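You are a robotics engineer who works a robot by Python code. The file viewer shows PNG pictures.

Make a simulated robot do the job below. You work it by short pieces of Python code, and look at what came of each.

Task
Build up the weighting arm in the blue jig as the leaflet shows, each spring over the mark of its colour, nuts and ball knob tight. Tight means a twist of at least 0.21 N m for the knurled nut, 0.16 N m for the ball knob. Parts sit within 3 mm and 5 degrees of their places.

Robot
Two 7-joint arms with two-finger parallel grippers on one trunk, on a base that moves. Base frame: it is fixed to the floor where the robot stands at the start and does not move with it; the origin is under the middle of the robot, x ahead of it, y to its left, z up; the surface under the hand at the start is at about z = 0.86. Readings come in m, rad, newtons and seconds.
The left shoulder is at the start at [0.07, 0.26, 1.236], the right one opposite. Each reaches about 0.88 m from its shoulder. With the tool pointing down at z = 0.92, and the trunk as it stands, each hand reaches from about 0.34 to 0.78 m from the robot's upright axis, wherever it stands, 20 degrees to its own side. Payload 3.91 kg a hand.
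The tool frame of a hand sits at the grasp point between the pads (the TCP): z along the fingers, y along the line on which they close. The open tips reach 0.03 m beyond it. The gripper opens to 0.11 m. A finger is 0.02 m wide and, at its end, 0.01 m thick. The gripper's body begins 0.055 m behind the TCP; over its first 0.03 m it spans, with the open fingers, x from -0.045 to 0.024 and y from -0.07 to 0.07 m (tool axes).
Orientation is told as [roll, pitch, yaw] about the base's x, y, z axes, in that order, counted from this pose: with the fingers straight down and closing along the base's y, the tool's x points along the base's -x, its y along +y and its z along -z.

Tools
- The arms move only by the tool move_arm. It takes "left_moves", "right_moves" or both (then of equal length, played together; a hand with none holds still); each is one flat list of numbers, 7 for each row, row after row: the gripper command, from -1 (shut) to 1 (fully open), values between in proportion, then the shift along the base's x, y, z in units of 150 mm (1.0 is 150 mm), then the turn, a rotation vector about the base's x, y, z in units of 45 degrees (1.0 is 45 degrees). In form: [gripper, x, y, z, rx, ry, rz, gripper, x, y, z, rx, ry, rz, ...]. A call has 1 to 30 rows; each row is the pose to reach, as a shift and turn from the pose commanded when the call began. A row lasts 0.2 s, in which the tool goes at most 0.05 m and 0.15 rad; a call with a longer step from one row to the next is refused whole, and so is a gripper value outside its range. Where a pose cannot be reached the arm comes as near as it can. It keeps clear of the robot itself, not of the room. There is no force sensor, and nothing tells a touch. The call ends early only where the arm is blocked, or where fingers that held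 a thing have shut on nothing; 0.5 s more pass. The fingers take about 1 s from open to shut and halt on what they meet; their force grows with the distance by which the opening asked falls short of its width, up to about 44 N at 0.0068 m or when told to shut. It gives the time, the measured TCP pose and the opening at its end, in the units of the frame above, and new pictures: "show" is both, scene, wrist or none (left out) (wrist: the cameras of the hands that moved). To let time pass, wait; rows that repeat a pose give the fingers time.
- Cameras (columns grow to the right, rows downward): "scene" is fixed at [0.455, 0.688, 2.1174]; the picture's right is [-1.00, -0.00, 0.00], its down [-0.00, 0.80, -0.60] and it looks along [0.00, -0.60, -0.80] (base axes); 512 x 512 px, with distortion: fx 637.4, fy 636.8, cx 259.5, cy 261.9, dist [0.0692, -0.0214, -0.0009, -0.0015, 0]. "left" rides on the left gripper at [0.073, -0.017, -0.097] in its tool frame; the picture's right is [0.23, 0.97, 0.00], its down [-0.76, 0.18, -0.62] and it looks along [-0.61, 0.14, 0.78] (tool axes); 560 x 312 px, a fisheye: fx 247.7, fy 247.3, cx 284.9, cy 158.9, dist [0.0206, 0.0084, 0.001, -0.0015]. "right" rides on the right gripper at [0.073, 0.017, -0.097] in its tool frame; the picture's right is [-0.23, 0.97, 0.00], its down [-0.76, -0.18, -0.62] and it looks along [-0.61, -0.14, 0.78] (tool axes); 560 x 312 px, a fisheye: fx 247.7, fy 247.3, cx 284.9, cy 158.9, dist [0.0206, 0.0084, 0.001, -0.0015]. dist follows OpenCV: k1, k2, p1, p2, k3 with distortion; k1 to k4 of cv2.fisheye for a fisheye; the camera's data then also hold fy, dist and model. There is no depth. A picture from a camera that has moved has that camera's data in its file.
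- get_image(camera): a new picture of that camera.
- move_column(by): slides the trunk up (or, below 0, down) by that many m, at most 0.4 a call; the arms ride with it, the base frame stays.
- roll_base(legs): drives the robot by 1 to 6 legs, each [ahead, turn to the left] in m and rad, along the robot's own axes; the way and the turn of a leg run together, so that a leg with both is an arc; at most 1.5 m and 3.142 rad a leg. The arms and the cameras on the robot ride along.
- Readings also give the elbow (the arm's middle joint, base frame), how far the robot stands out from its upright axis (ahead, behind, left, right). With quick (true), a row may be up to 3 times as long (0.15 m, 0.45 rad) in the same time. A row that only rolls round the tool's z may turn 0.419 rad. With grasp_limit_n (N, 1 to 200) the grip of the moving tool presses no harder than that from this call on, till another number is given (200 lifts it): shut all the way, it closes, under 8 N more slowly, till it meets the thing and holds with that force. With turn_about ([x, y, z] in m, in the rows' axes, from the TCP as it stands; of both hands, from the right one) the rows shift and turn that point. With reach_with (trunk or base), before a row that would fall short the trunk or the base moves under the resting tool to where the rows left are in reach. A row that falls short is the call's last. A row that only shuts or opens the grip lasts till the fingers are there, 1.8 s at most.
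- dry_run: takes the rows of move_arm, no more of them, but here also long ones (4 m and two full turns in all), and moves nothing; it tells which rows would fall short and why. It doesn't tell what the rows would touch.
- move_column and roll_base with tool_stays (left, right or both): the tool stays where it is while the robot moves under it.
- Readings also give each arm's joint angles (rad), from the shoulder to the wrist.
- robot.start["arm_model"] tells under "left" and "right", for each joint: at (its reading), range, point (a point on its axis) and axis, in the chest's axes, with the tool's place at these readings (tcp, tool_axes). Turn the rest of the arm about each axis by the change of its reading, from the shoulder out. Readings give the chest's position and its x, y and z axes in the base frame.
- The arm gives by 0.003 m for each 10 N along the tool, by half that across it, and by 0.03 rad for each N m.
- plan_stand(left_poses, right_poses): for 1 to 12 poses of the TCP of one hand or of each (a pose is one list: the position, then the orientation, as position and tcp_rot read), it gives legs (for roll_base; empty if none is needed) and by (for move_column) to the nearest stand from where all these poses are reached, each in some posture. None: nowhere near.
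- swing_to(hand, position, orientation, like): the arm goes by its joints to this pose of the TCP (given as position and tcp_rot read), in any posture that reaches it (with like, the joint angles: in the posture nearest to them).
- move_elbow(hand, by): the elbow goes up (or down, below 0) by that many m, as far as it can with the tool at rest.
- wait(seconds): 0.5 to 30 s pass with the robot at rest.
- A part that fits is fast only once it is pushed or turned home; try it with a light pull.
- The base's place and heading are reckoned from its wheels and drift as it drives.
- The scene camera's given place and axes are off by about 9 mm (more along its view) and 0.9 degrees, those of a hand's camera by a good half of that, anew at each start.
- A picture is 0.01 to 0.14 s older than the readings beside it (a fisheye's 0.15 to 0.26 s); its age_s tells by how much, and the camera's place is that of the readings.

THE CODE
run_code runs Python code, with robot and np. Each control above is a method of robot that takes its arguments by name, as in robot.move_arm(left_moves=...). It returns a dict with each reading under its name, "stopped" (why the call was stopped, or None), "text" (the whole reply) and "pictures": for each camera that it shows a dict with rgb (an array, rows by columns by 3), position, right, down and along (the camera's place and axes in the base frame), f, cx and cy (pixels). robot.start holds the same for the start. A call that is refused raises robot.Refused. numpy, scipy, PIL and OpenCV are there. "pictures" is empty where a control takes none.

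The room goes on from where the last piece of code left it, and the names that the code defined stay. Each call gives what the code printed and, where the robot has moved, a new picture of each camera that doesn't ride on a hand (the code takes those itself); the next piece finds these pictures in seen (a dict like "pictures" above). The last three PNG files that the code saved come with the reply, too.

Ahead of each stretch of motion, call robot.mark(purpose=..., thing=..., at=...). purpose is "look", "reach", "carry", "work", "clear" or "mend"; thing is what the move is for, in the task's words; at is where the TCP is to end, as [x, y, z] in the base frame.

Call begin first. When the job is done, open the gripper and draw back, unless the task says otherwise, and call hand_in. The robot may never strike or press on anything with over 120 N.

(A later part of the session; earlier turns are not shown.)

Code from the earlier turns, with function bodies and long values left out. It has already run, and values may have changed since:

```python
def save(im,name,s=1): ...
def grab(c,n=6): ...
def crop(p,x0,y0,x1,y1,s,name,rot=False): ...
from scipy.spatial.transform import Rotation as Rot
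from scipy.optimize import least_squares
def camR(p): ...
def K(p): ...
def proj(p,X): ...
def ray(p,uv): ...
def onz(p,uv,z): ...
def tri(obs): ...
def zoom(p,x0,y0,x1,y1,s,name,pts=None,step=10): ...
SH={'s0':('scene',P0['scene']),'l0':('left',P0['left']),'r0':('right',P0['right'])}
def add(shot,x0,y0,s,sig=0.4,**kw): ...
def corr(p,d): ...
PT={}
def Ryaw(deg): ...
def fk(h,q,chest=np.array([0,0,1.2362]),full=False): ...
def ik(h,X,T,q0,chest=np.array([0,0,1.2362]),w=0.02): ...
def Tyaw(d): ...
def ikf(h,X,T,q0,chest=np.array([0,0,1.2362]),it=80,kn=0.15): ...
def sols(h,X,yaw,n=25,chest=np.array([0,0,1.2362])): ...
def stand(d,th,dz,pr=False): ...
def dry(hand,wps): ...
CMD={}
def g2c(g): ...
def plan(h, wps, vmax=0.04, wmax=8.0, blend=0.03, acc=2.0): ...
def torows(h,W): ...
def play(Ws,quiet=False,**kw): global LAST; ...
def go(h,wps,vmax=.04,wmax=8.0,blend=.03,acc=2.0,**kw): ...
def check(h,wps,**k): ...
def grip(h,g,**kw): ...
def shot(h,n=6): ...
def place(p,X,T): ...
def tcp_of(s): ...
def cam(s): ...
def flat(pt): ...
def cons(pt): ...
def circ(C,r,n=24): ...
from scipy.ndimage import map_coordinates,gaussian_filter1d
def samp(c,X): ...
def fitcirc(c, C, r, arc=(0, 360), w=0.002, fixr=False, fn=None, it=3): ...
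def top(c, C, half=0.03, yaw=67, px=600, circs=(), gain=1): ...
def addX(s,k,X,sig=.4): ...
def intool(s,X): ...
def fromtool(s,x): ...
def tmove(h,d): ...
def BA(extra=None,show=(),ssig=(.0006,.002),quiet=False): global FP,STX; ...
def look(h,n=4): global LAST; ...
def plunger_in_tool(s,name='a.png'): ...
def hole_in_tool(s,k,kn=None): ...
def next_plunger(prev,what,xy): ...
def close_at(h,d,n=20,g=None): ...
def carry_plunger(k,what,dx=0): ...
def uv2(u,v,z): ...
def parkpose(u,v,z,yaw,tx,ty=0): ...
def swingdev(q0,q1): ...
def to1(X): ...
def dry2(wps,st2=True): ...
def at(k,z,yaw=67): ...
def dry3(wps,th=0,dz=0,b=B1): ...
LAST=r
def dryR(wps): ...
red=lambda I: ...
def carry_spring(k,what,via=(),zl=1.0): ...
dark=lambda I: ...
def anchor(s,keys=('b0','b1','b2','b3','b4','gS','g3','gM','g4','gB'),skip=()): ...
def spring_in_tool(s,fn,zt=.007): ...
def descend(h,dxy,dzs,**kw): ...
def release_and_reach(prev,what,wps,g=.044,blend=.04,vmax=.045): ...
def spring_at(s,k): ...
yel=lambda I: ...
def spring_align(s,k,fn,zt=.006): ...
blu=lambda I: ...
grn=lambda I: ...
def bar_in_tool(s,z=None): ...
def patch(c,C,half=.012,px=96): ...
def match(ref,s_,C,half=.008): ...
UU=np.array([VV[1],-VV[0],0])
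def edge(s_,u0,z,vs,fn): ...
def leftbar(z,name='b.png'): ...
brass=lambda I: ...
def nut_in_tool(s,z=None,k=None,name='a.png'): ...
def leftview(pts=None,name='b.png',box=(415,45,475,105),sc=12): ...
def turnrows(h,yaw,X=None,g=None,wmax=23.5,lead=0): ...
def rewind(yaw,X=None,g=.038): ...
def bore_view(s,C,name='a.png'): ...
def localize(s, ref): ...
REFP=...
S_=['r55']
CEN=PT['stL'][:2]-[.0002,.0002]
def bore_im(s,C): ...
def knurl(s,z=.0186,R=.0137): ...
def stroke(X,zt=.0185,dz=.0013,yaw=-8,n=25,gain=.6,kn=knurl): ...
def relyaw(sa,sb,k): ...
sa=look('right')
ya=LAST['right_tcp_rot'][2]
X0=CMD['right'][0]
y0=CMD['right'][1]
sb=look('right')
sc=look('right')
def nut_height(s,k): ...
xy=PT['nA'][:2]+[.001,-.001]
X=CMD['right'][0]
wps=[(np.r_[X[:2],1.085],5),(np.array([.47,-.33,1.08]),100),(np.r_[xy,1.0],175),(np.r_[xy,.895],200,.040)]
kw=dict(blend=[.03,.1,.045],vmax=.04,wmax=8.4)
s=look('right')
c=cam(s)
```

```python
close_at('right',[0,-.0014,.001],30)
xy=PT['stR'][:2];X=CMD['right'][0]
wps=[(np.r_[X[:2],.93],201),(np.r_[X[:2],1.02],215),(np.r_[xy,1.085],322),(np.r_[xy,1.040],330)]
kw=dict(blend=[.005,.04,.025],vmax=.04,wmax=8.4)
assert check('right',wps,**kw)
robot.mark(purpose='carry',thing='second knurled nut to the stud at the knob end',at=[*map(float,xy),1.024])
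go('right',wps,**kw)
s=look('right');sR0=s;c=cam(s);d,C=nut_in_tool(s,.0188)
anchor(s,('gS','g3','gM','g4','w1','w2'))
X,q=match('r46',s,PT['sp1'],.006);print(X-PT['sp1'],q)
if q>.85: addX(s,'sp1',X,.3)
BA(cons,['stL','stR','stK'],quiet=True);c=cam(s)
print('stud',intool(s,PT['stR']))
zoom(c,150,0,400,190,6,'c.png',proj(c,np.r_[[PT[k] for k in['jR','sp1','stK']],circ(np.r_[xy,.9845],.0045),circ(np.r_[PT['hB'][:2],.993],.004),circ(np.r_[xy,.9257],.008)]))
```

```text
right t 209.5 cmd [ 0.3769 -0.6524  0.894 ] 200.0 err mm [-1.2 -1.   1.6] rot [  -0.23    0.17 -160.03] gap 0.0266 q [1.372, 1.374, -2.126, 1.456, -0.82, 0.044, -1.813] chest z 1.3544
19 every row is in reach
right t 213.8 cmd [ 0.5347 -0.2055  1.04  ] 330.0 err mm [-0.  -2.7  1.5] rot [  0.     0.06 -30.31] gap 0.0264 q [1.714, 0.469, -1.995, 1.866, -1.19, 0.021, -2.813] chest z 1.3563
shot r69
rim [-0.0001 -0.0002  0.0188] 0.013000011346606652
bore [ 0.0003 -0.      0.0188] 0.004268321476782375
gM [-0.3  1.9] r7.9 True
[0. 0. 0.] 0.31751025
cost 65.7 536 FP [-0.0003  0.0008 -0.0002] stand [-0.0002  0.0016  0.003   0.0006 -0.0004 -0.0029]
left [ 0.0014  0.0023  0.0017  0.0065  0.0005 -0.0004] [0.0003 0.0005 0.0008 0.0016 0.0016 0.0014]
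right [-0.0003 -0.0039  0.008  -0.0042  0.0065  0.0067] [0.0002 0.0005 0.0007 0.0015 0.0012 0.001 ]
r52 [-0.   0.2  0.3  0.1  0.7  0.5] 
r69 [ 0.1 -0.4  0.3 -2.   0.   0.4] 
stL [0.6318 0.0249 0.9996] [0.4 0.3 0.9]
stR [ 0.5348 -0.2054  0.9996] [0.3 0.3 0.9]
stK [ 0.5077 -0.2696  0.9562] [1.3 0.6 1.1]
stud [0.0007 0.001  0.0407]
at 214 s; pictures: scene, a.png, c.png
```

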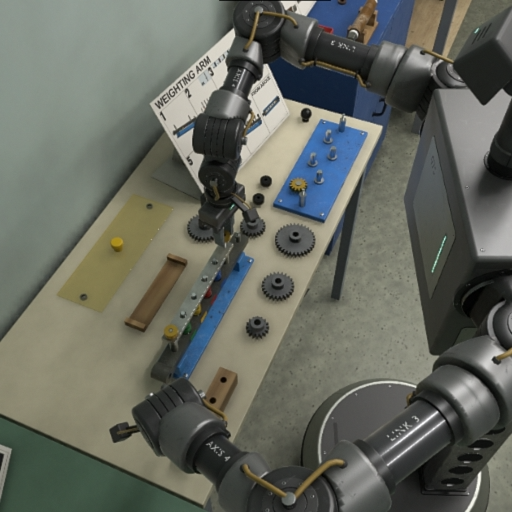

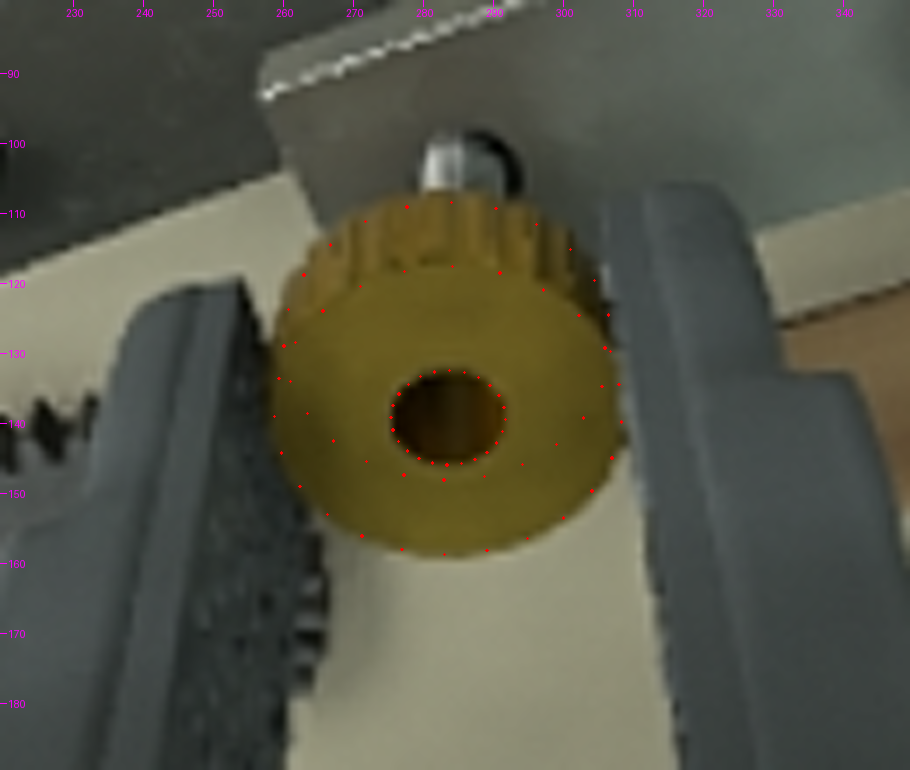

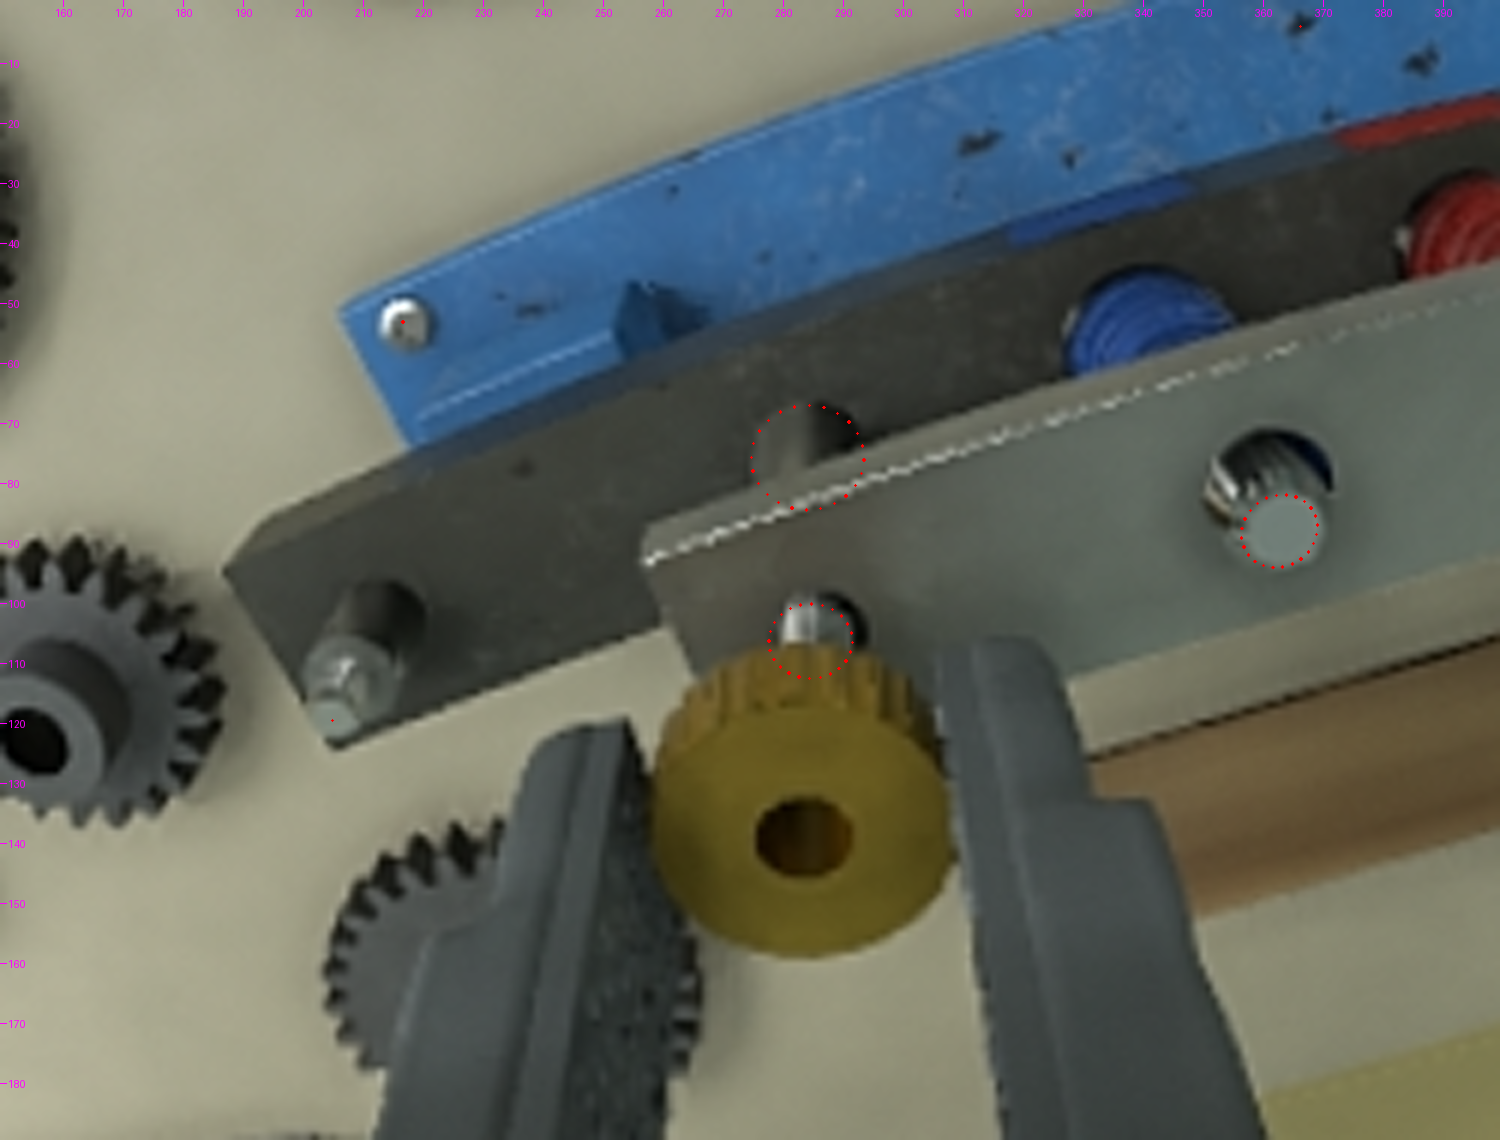

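```python
add(s,150,0,6,sig=.35,jR=(406,325),tB=(1281,529),stK=(333,717),shK=(352,679));add(s,150,0,6,sig=.6,sp1=(1299,23))
anchor(s,('g4','k1','k2','gB'))
BA(cons,['stR','stK','shK','tB'],quiet=True);c=cam(s)
print('stud',intool(s,PT['stR']))
C=np.r_[PT['stR'][:2],.9845];C2=np.r_[PT['stL'][:2],.9845]
save(np.hstack([top(c,C,.012,330,500,circs=[circ(C,.004,36),circ(C+[0,0,.005],.004,36)],gain=1.5),top(cam('r52'),C2,.012,322,500,circs=[circ(C2,.004,36),circ(C2+[0,0,.005],.004,36)],gain=1.5)]),'a.png');save(c['rgb'],'c.png',2.5)
```

```text
k1 [-0.7  0.5] r9.3 False; k2 [0.7 2.3] r7.2 False; gB [-0.3 -0.2] r8.1 True
cost 68.5 547 FP [-0.0003  0.0008 -0.0002] stand [-0.0002  0.0016  0.003   0.0006 -0.0004 -0.0029]
left [ 0.0014  0.0023  0.0018  0.0067  0.0006 -0.0003] [0.0003 0.0005 0.0007 0.0016 0.0016 0.0014]
right [-0.0003 -0.0038  0.0081 -0.0036  0.0065  0.0069] [0.0002 0.0005 0.0007 0.0013 0.0012 0.001 ]
r52 [-0.   0.2  0.3 -0.1  0.9  0.6] 
r69 [ 0.1 -0.8  0.4 -0.8 -0.4 -0.4] 
stR [ 0.5348 -0.2054  0.9995] [0.3 0.3 0.9]
stK [ 0.5075 -0.2695  0.9559] [0.4 0.5 1. ]
shK [ 0.5074 -0.2691  0.9459] [0.5 0.5 1. ]
tB [ 0.5537 -0.1596  0.9938] [0.5 0.3 1.6]
stud [0.0009 0.0014 0.0408]
at 214 s; pictures: a.png, c.png
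```

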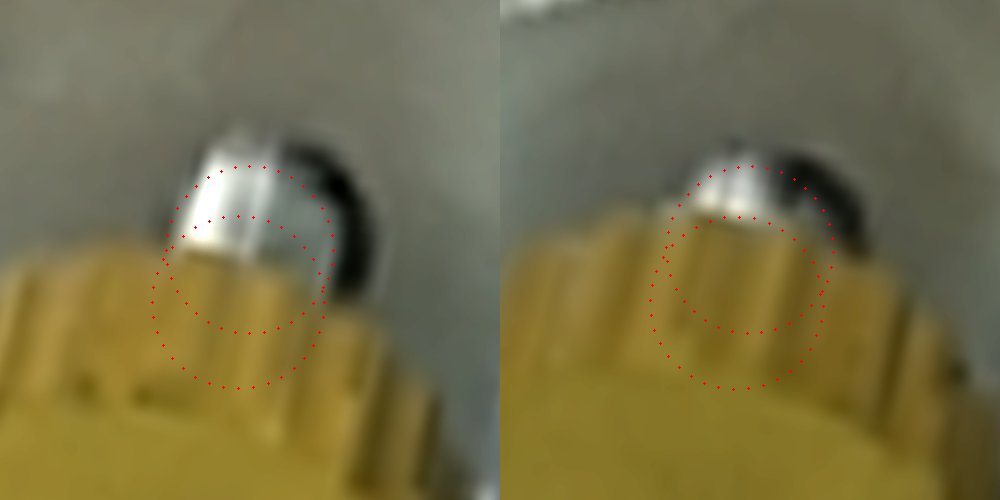

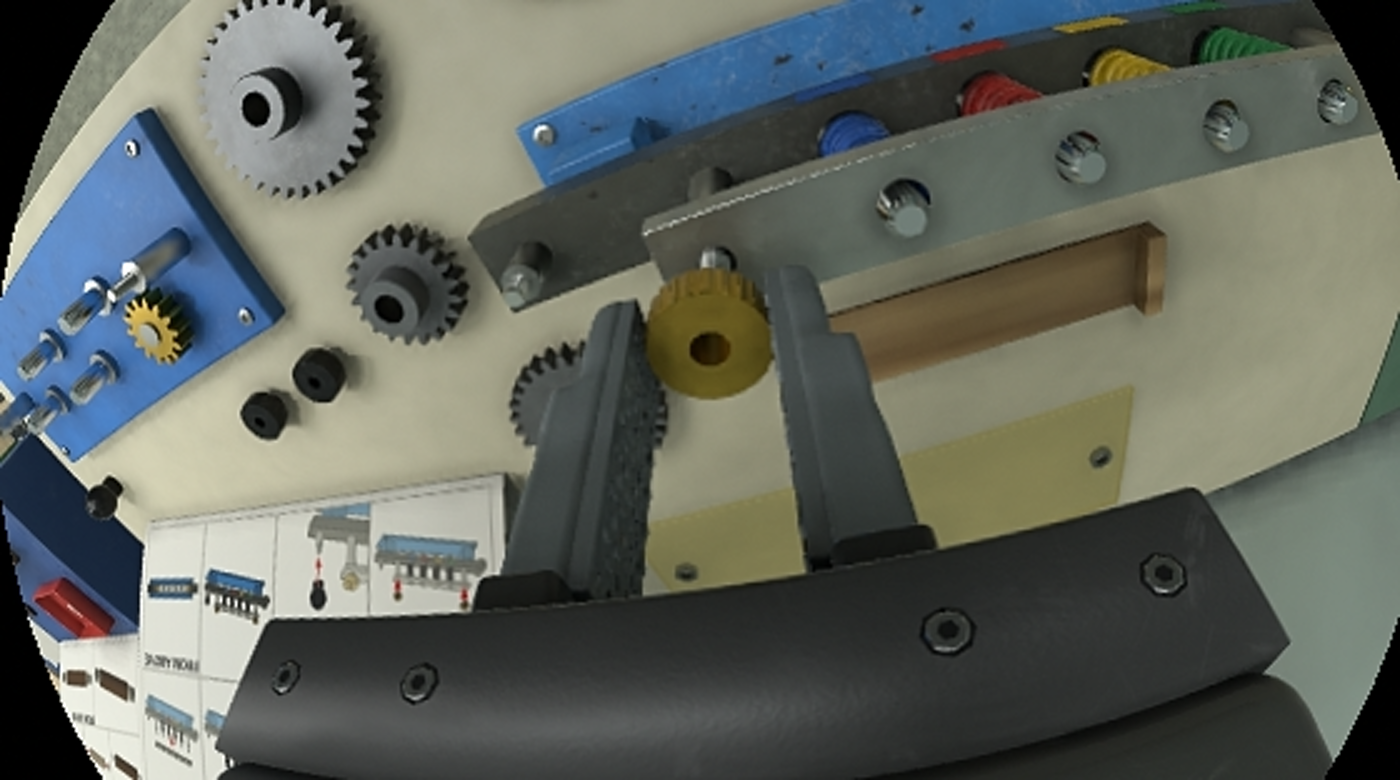

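```python
descend('right',(.0007,.0014),[.0025,.005,.0075,.0095])
REFP[sR0]=[(PT['jR'],.008),(PT['gB'],.013),(PT['gM'],.013),(onz(c,(312.5,23.3),.8675),.008),(PT['tB']-[0,0,.003],.009),(np.r_[PT['hR'][:2],.99],.009),(np.r_[PT['hY'][:2],.99],.009),(PT['gr'],.013),(PT['shK'],.01),(PT['ps2'],.008)]
s=look('right');localize(s,sR0);X=nut_height(s,'stR');d,C=nut_in_tool(s,.0188);print(C)
```

```text
right t 215.3 cmd [ 0.5348 -0.204   1.0305] 330.0 err mm [ 0.4 -0.4  1. ] rot [ -0.06   0.   -29.97] gap 0.0264 q [1.695, 0.459, -2.0, 1.852, -1.182, 0.005, -2.824] chest z 1.3562
shot r70
localized 10 2.9 tcp [ 0.5348 -0.2043  1.0312]
nut top z 1.011 lateral miss [0.51 0.55] in tool [-0.0007 -0.0003  0.0202]
rim [-0.     -0.0001  0.0188] 0.0130000112674932
bore [ 0.0002 -0.      0.0188] 0.0042591506505390755
[ 0.5346 -0.2042  1.0124]
at 216 s; pictures: scene, a.png
```

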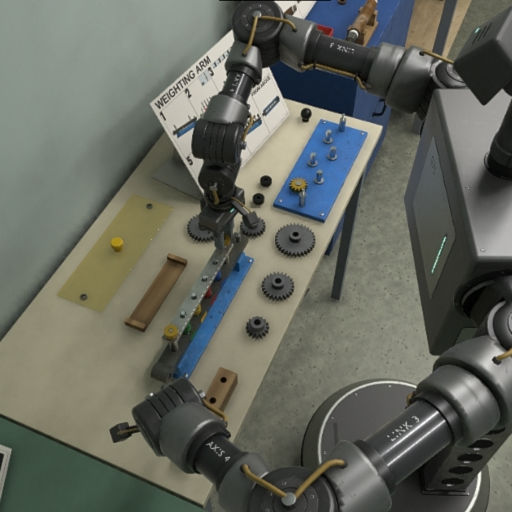

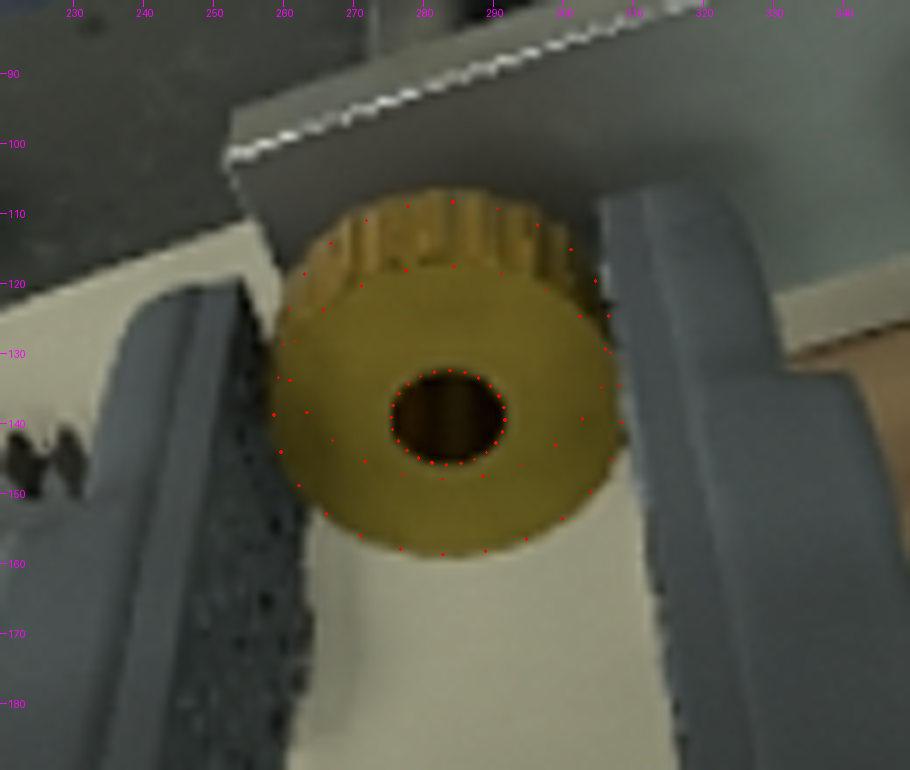

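```python
CEN=PT['stR'][:2]+[.0001,.0007]
robot.mark(purpose='work',thing='second knurled nut: screw it down',at=[*map(float,CEN),1.019])
save_=list(CMD['right']);pre=np.array([np.r_[CEN,z,330,0] for z in(1.028,1.0255,1.0238)])
CMD['right']=[pre[-1,:3],330];W=np.r_[pre,turnrows('right',-4,np.r_[CEN,1.0226])];CMD['right']=save_
t=robot.dry_run(right_moves=torows('right',W))['text'];assert 'every row' in t,t
play({'right':W});s=shot('right',3);d,C=nut_in_tool(s,.0188);bore_view(s,C,'b.png')
assert abs(d[0])<.002
rewind(332)
s=look('right');S_[0]=s;localize(s,sR0);X=nut_height(s,'stR');bore_view(s,X,'c.png')
```

```text
right t 220.0 cmd [ 0.5349 -0.2047  1.0226] -4.0 err mm [-0.1 -0.8  1.3] rot [-0.17  0.11 -4.3 ] gap 0.0264 q [1.607, 0.483, -1.869, 1.829, -1.293, -0.037, 2.981] chest z 1.3528
shot r71
rim [ 0.0001 -0.0002  0.0188] 0.013000000658464171
bore [0.0004 0.     0.0188] 0.0042594400929763365
right t 224.4 cmd [ 0.5349 -0.2047  1.0226] 332.0 err mm [-0.7  0.3  0.7] rot [ -0.06   0.11 -27.79] gap 0.0375 q [1.808, 0.387, -2.238, 1.861, -0.963, 0.059, -2.815] chest z 1.3554
shot r72
localized 9 1.0 tcp [ 0.5356 -0.2049  1.0226]
nut top z 1.004 lateral miss [0.26 0.29] in tool [ 0.0003 -0.0003  0.0185]
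at 225 s; pictures: scene, a.png, b.png, c.png
```

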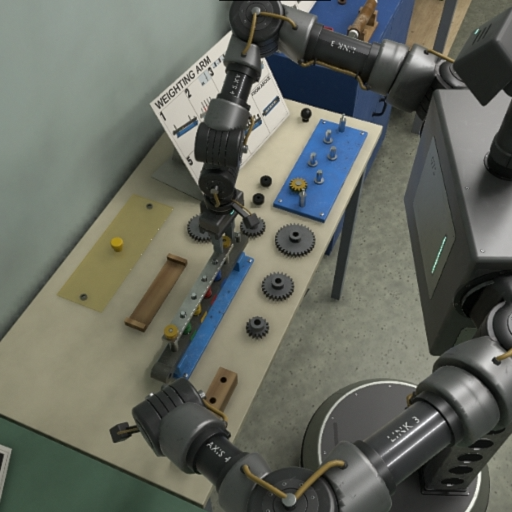

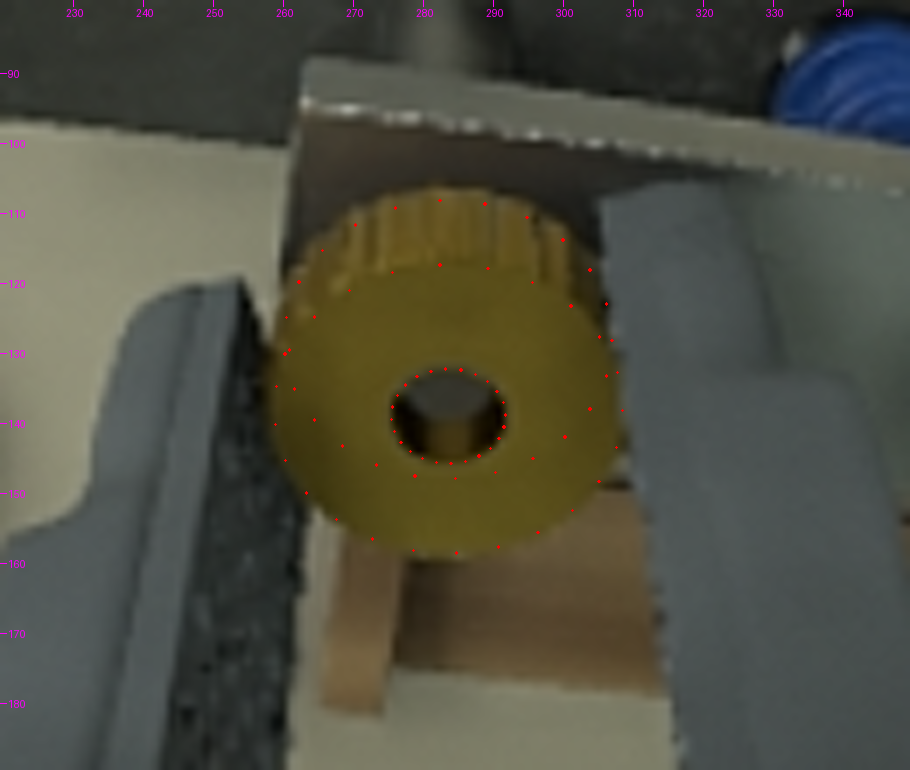

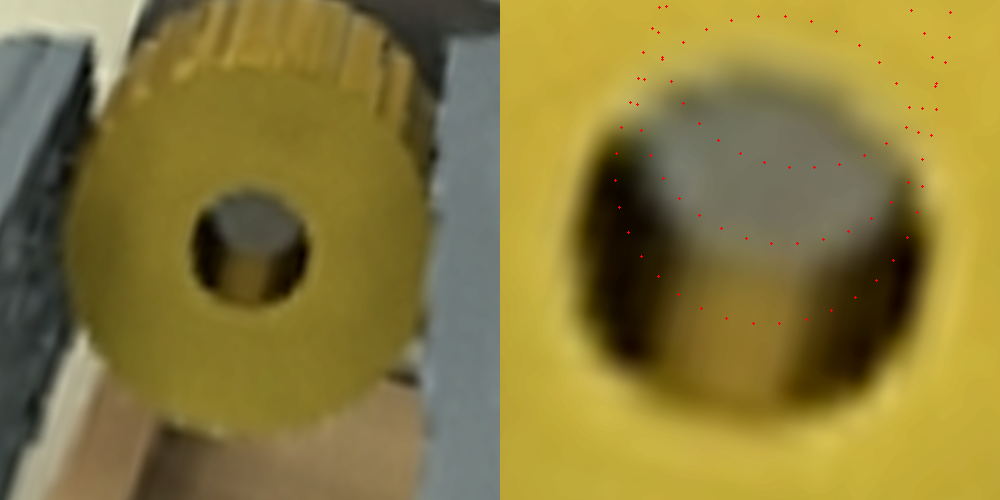

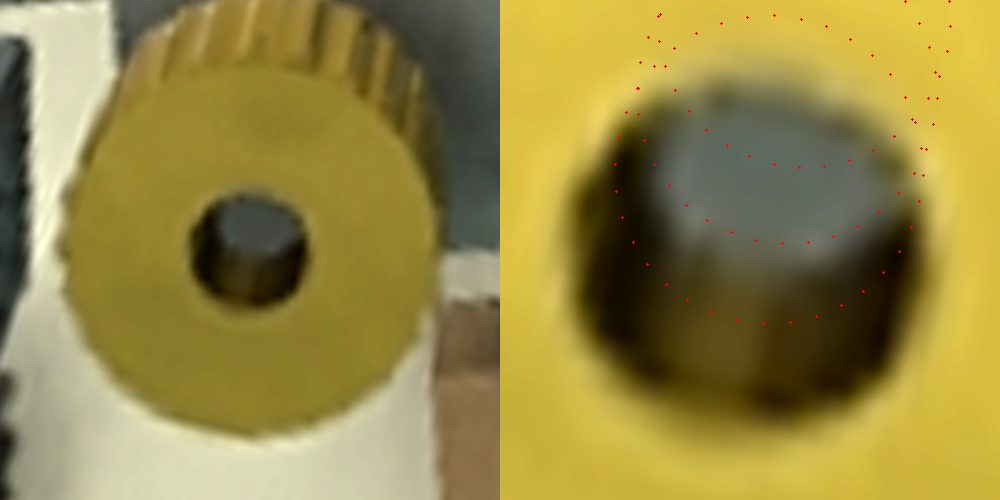

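```python
ims=[];CEN=PT['stR'][:2]+[-.0001,.0005]
for i in range(3):
    z0=X[2];stroke(X,zt=.019,dz=.0012,yaw=0,n=30,kn=None)
    if np.degrees(LAST['right_tcp_rot'][2])>.15: print('lag: tight?');break
    rewind(334)
    s=look('right');S_[0]=s;localize(s,sR0);X=nut_height(s,'stR');ims.append(bore_im(s,X))
    if z0-X[2]<.0005: break
save(np.hstack(ims),'a.png')
```

```text
shot r73
right t 229.9 cmd [ 0.5347 -0.2049  1.0214] 0.0 err mm [-0.2  1.1  0. ] rot [ 0.   -0.23 -0.34] gap 0.027 q [1.62, 0.482, -1.901, 1.834, -1.262, -0.04, 2.915] chest z 1.3525
shot r74
right t 234.2 cmd [ 0.5347 -0.2049  1.0214] 334.0 err mm [-0.8  1.   0.3] rot [  0.17   0.   -26.01] gap 0.038 q [1.812, 0.386, -2.248, 1.866, -0.951, 0.052, -2.84] chest z 1.3554
shot r75
localized 9 2.2 tcp [ 0.5352 -0.2044  1.0225]
nut top z 1.0029 lateral miss [0.29 0.36] in tool [-0.0001 -0.0006  0.0196]
shot r76
right t 239.7 cmd [ 0.5347 -0.2049  1.0202] 0.0 err mm [0.2 0.7 0.9] rot [0.   0.11 0.06] gap 0.0273 q [1.597, 0.483, -1.874, 1.822, -1.285, -0.047, 2.897] chest z 1.3557
shot r77
right t 243.8 cmd [ 0.5347 -0.2049  1.0202] 334.0 err mm [0.1 0.5 0.4] rot [  0.23  -0.11 -25.84] gap 0.0379 q [1.826, 0.374, -2.283, 1.868, -0.916, 0.058, -2.838] chest z 1.3557
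shot r78
localized 8 1.8 tcp [ 0.5353 -0.2048  1.0207]
nut top z 1.0018 lateral miss [0.31 0.38] in tool [ 0.0001 -0.0003  0.0189]
shot r79
right t 248.9 cmd [ 0.5347 -0.2049  1.019 ] 0.0 err mm [-0.6  1.   0.2] rot [ 0.23  0.11 -0.29] gap 0.027 q [1.613, 0.482, -1.902, 1.827, -1.255, -0.04, 2.906] chest z 1.3549
shot r80
right t 253.5 cmd [ 0.5347 -0.2049  1.019 ] 334.0 err mm [-1.2 -0.1 -0.1] rot [  0.    -0.29 -25.95] gap 0.0379 q [1.812, 0.379, -2.264, 1.862, -0.937, 0.051, -2.84] chest z 1.355
shot r81
localized 8 2.3 tcp [ 0.5351 -0.2047  1.0186]
nut top z 1.0006 lateral miss [0.29 0.35] in tool [-0.0001 -0.0002  0.018 ]
at 254 s; pictures: scene, a.png
```

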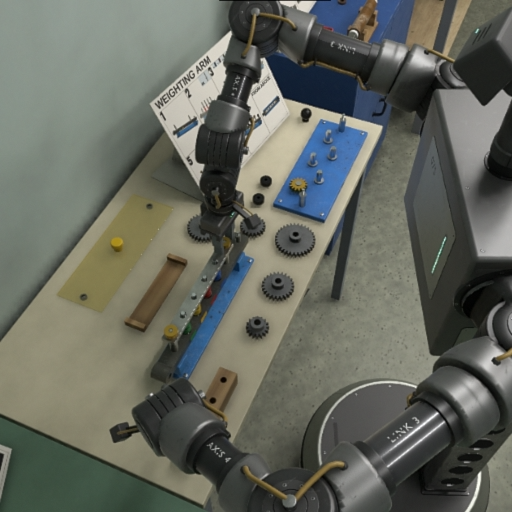

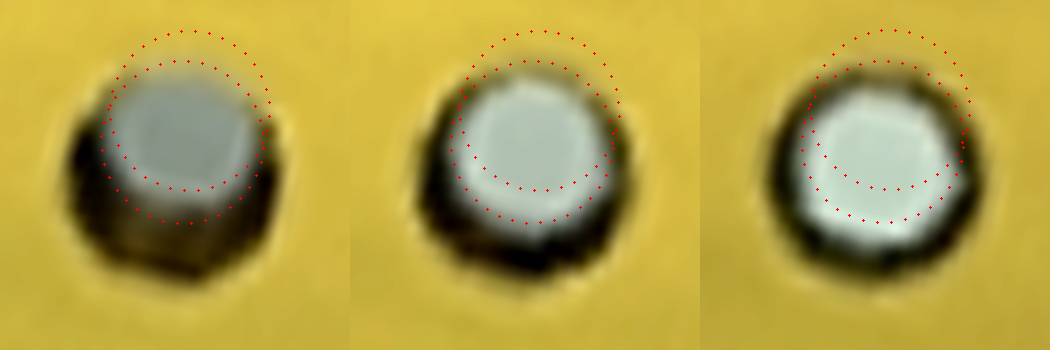

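```python
stroke(X,zt=.019,dz=.0008,yaw=40,n=44,kn=None)
def twist_test(kn=knurl,deg=7):
    sa=look('right');ya=LAST['right_tcp_rot'][2]
    X0=CMD['right'][0];y0=CMD['right'][1]
    play({'right':np.array([np.r_[X0,y0-deg*.45,0],np.r_[X0,y0-deg,0]])})
    sb=look('right');print(np.degrees([ya,LAST['right_tcp_rot'][2]]),relyaw(sa,sb,None))
    if kn: save(np.vstack([kn(sa),kn(sb)]),'c.png',1.6)
    save(np.hstack([SH[s_][1]['rgb'][90:185,240:330] for s_ in(sa,sb)]),'a.png',8);return sa,sb
sa,sb=twist_test()
```

```text
shot r82
right t 257.9 cmd [ 0.5347 -0.2049  1.0182] 40.0 err mm [-0.7  0.3  0.6] rot [ 0.06  0.23 40.57] gap 0.027 q [1.641, 0.466, -1.955, 1.829, -1.216, -0.024, 2.204] chest z 1.3547
shot r83
shot r84
right t 259.1 cmd [ 0.5347 -0.2049  1.0182] 33.0 err mm [-0.8  0.2  0.6] rot [-0.06  0.17 33.35] gap 0.027 q [1.632, 0.469, -1.939, 1.826, -1.23, -0.03, 2.325] chest z 1.3547
shot r85
localized 6 2.2 tcp [ 0.5346 -0.2049  1.0186]
[40.4508 33.1743] [ 0.108  -0.0031 -7.1234]
at 260 s; pictures: scene, c.png, a.png
```

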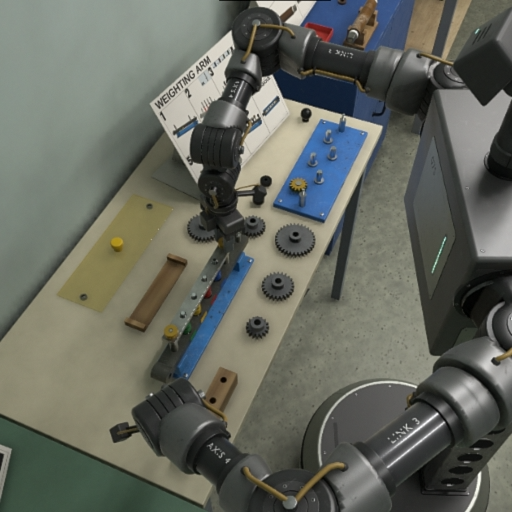

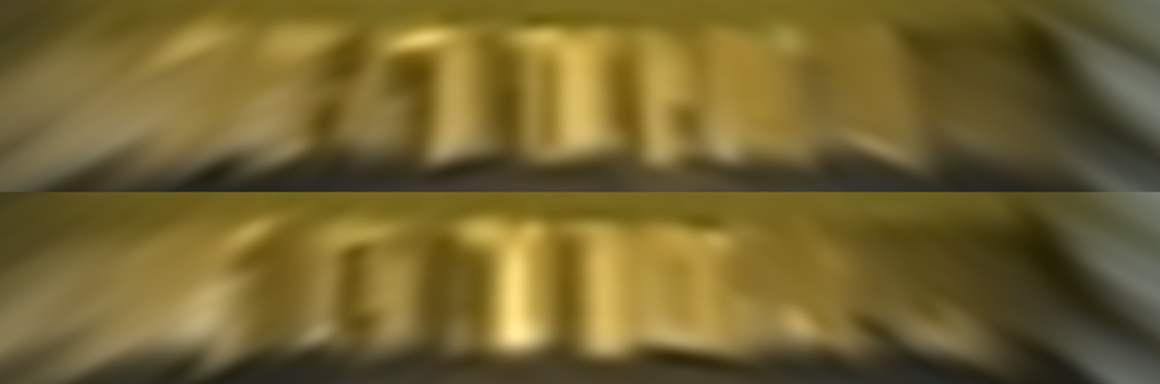

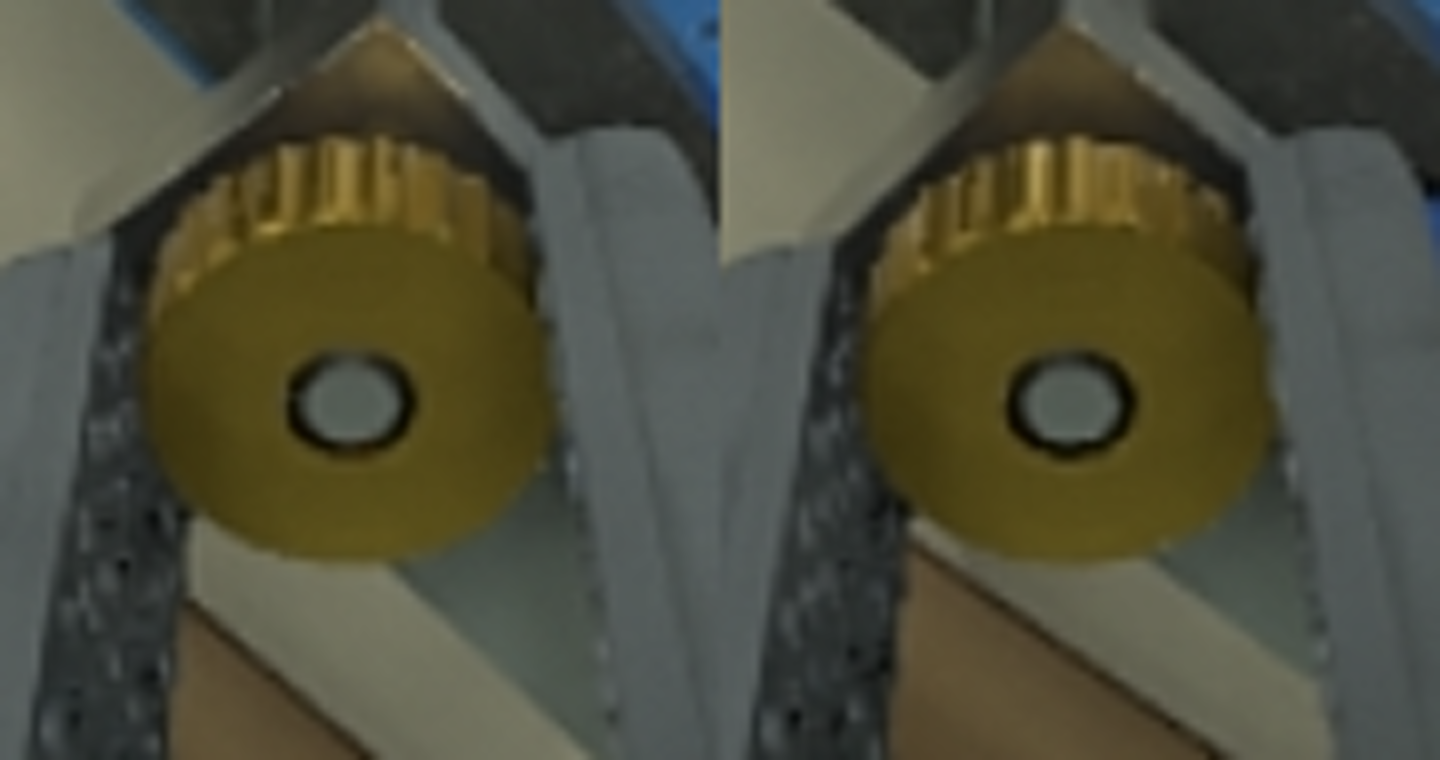

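```python
robot.mark(purpose='clear',thing='second knurled nut',at=[*map(float,CEN),1.06])
grip('right',.046)
sc=look('right');print('spring back',relyaw(sb,sc,None));save(cam(sc)['rgb'],'b.png',2.5);sK=sc
xy=PT['ball'][:2]+[.0007,-.0003];X=CMD['right'][0];print(PT['ball'])
wps=[(np.r_[X[:2],1.07],50),(np.r_[xy,1.01],205),(np.r_[xy,.904],228,.046)]
kw=dict(blend=[.025,.045],vmax=.04,wmax=8.4)
assert check('right',wps,**kw)
robot.mark(purpose='reach',thing='ball knob',at=[*map(float,xy),0.904])
go('right',wps,**kw)
s=look('right');c=cam(s)
def ballfit(s,C0,R=.016,arcs=((-150,150),),w=5):
    c=cam(s);v=C0-c['position'];D=np.linalg.norm(v);v=v/D;al=np.arcsin(R/D)
    for it in range(3):
        e1=c['down']-v*(c['down']@v);e1/=np.linalg.norm(e1);e2=np.cross(v,e1)
        a=np.radians(np.concatenate([np.arange(a0,a1,5.) for a0,a1 in arcs]));n=np.outer(np.cos(a),e1)+np.outer(np.sin(a),e2)
        t=al+np.linspace(-w,w,61)/247.7*(1 if it==0 else .5);dirs=v*np.cos(t)[None,:,None]+n[:,None]*np.sin(t)[None,:,None]
        g=gaussian_filter1d(np.gradient(samp(c,c['position']+dirs).sum(-1),axis=1),2,axis=1);j=g.argmax(1);E=dirs[np.arange(len(a)),j]
        def f(x): u=v+x[0]*e1+x[1]*e2;u/=np.linalg.norm(u);return (np.arccos(E@u)-x[2])*247.7/.3
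        r=least_squares(f,[0,0,al],loss='soft_l1',x_scale=.01);v=v+r.x[0]*e1+r.x[1]*e2;v/=np.linalg.norm(v);al=r.x[2]
    return v,al,proj(c,c['position']+E)
v,al,E=ballfit(s,PT['ball']);C=onz(c,proj(c,c['position']+v),PT['ball'][2]);print(C,intool(s,C),'R',np.sin(al)*np.linalg.norm(C-c['position']))
zoom(c,210,70,360,200,6,'a.png',E);save(c['rgb'],'c.png',2)
v2,al2,_=ballfit('r26',PT['ball'],arcs=((-110,150),));print('R',np.sin(al2)*np.linalg.norm(PT['ball']-cam('r26')['position']))
```

```text
right t 260.1 cmd [ 0.5347 -0.2049  1.0182] 33.0 err mm [ 0.6 -0.9 -0.8] rot [ 0.06  0.23 32.89] gap 0.0456 q [1.63, 0.469, -1.937, 1.824, -1.23, -0.03, 2.334] chest z 1.3547
shot r86
localized 6 1.9 tcp [ 0.5351 -0.2052  1.0182]
spring back [ 0.048  -0.006  -0.4131]
[ 0.3263 -0.7762  0.8844]
26 every row is in reach
right t 266.3 cmd [ 0.327  -0.7765  0.904 ] 228.0 err mm [-1.9 -1.7 -0.9] rot [   0.     -0.11 -131.84] gap 0.0456 q [1.326, 1.388, -2.222, 1.026, -0.742, 0.37, -2.59] chest z 1.3549
shot r87
[ 0.3252 -0.775   0.8844] [ 0.0007 -0.0026  0.0192] R 0.01619221508991394
R 0.01623226735156478
at 267 s; pictures: scene, b.png, a.png, c.png
```

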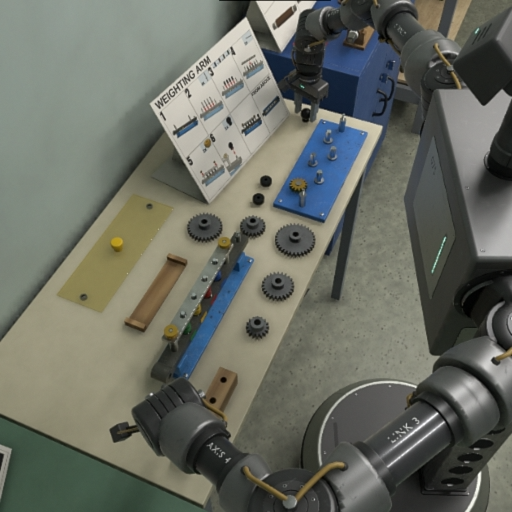

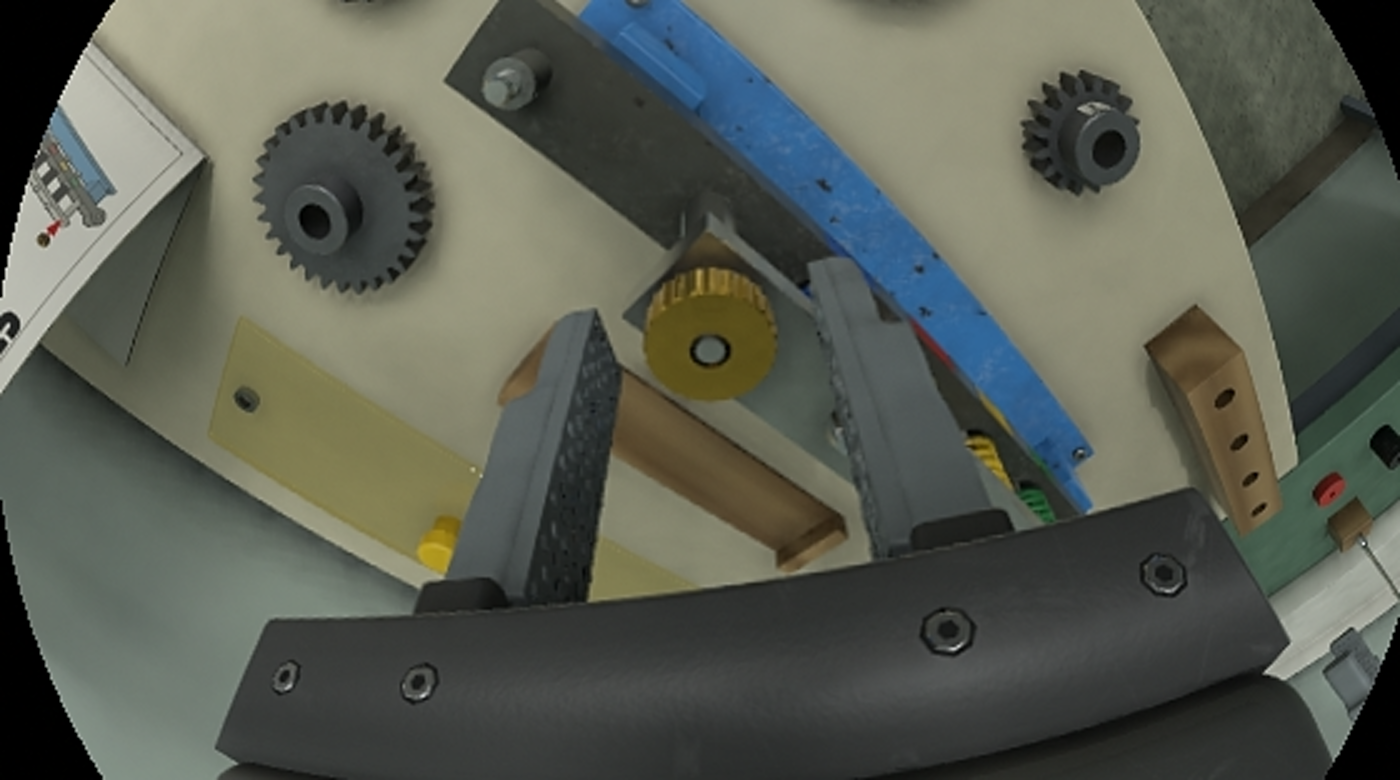

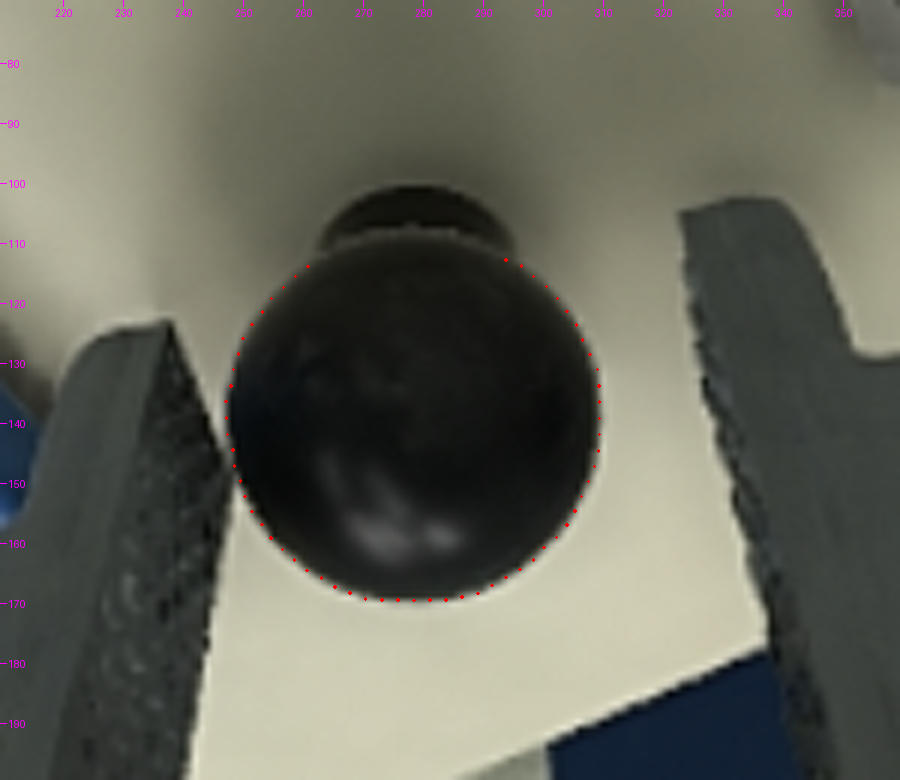

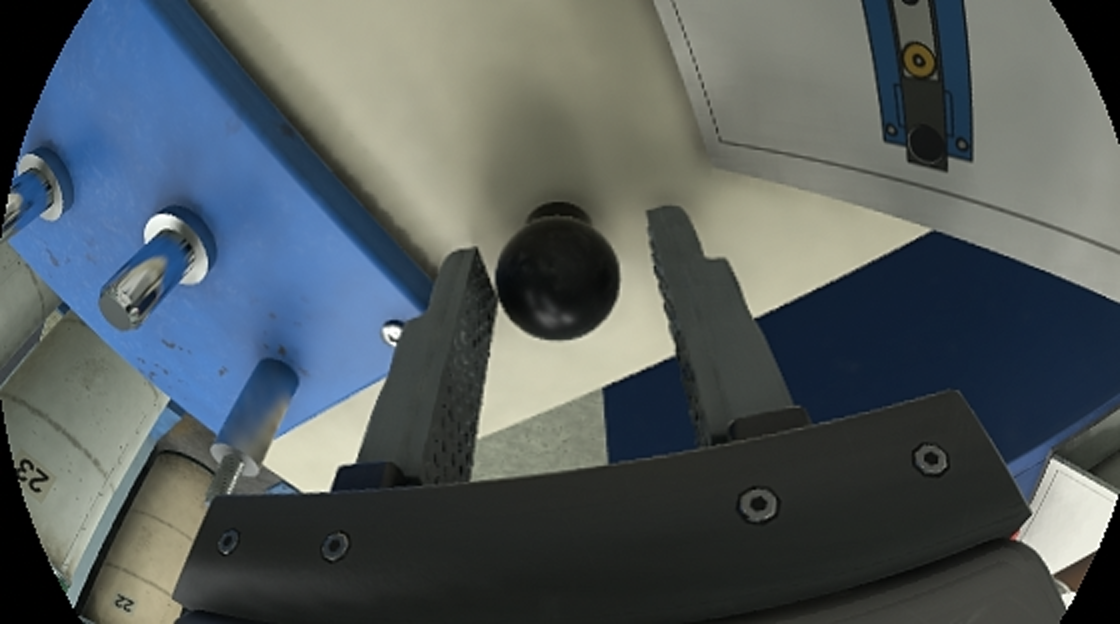

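```python
Cn,rn,E=fitcirc(c,np.r_[C[:2],.8597],.010,arc=(-50,50),fn=dark,w=.002,fixr=True);print('neck',intool(s,Cn),rn,np.linalg.norm(E[:,:2]-C[:2],axis=1).mean());NECK0=intool(s,Cn)-intool(s,C);RB=np.sin(al)*np.linalg.norm(C-c['position'])
Xn=tmove('right',[.0005,-.0024,0]);y=CMD['right'][1]
play({'right':np.array([np.r_[Xn,y,.043],np.r_[Xn,y,.039],np.r_[Xn,y,0]])},grasp_limit_n=35)
xy=PT['stK'][:2];X=CMD['right'][0]
wps=[(np.r_[X[:2],.94],229),(np.r_[X[:2],1.02]-.01*UU,235),(np.r_[xy,1.06],322),(np.r_[xy,1.008],330)]
kw=dict(blend=[.005,.04,.025],vmax=.04,wmax=8.4)
assert check('right',wps,**kw)
robot.mark(purpose='carry',thing='ball knob to its stud',at=[*map(float,xy),.995])
go('right',wps,**kw)
s=look('right');sK0=s;c=cam(s)
anchor(s,('gS','g3','gM','gB'))
zoom(c,150,0,400,190,6,'c.png',proj(c,np.r_[[PT[k] for k in['jR','sp1','stK']],circ(PT['shK'],.007),circ(np.r_[xy,.9257],.007)]))
def ball_in_tool(s,arcs=((-55,55),(115,145),(-145,-115))):
    c=cam(s);v,al,E=ballfit(s,fromtool(s,[0,0,.0192]),arcs=arcs);C=c['position']+v*RB/np.sin(al);C2=onz(c,proj(c,C),fromtool(s,[0,0,.0192])[2])
    Cn,rn,E2=fitcirc(c,C2-[0,0,.0247],.010,arc=(-50,50),fn=dark,w=.002,fixr=True)
    print('ball',intool(s,C),'at z .0192',intool(s,C2),'neck',intool(s,Cn),'neck shift',intool(s,Cn)-intool(s,C2)-NECK0)
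    q=dict(c);q['rgb']=np.clip(c['rgb']*1.6,0,255).astype(np.uint8);zoom(q,220,70,350,190,7,'a.png',np.r_[E,proj(c,E2)]);return C2
Cb=ball_in_tool(s)
```

```text
neck [ 0.0015 -0.0025  0.0439] 0.010000005400725837 0.010654860804814426
right t 267.9 cmd [ 0.3256 -0.7745  0.904 ] 228.0 err mm [ 1.3 -1.4 -0.4] rot [   0.     -0.11 -131.95] gap 0.0311 q [1.33, 1.395, -2.218, 1.045, -0.744, 0.358, -2.587] chest z 1.3549
20 every row is in reach
right t 272.4 cmd [ 0.5075 -0.2695  1.008 ] 330.0 err mm [-0.9  0.9  0.2] rot [  0.34   0.06 -29.97] gap 0.0311 q [1.676, 0.635, -2.059, 1.96, -1.14, -0.08, -2.904] chest z 1.3538
shot r88
gM [-0.3 -0.4] r8.0 True; gB [-0.7 -0.7] r8.1 True
ball [-0.0006 -0.0001  0.0201] at z .0192 [-0.      0.      0.0192] neck [0.0003 0.     0.0439] neck shift [-0.0005 -0.0001 -0.    ]
at 273 s; pictures: scene, c.png, a.png
```

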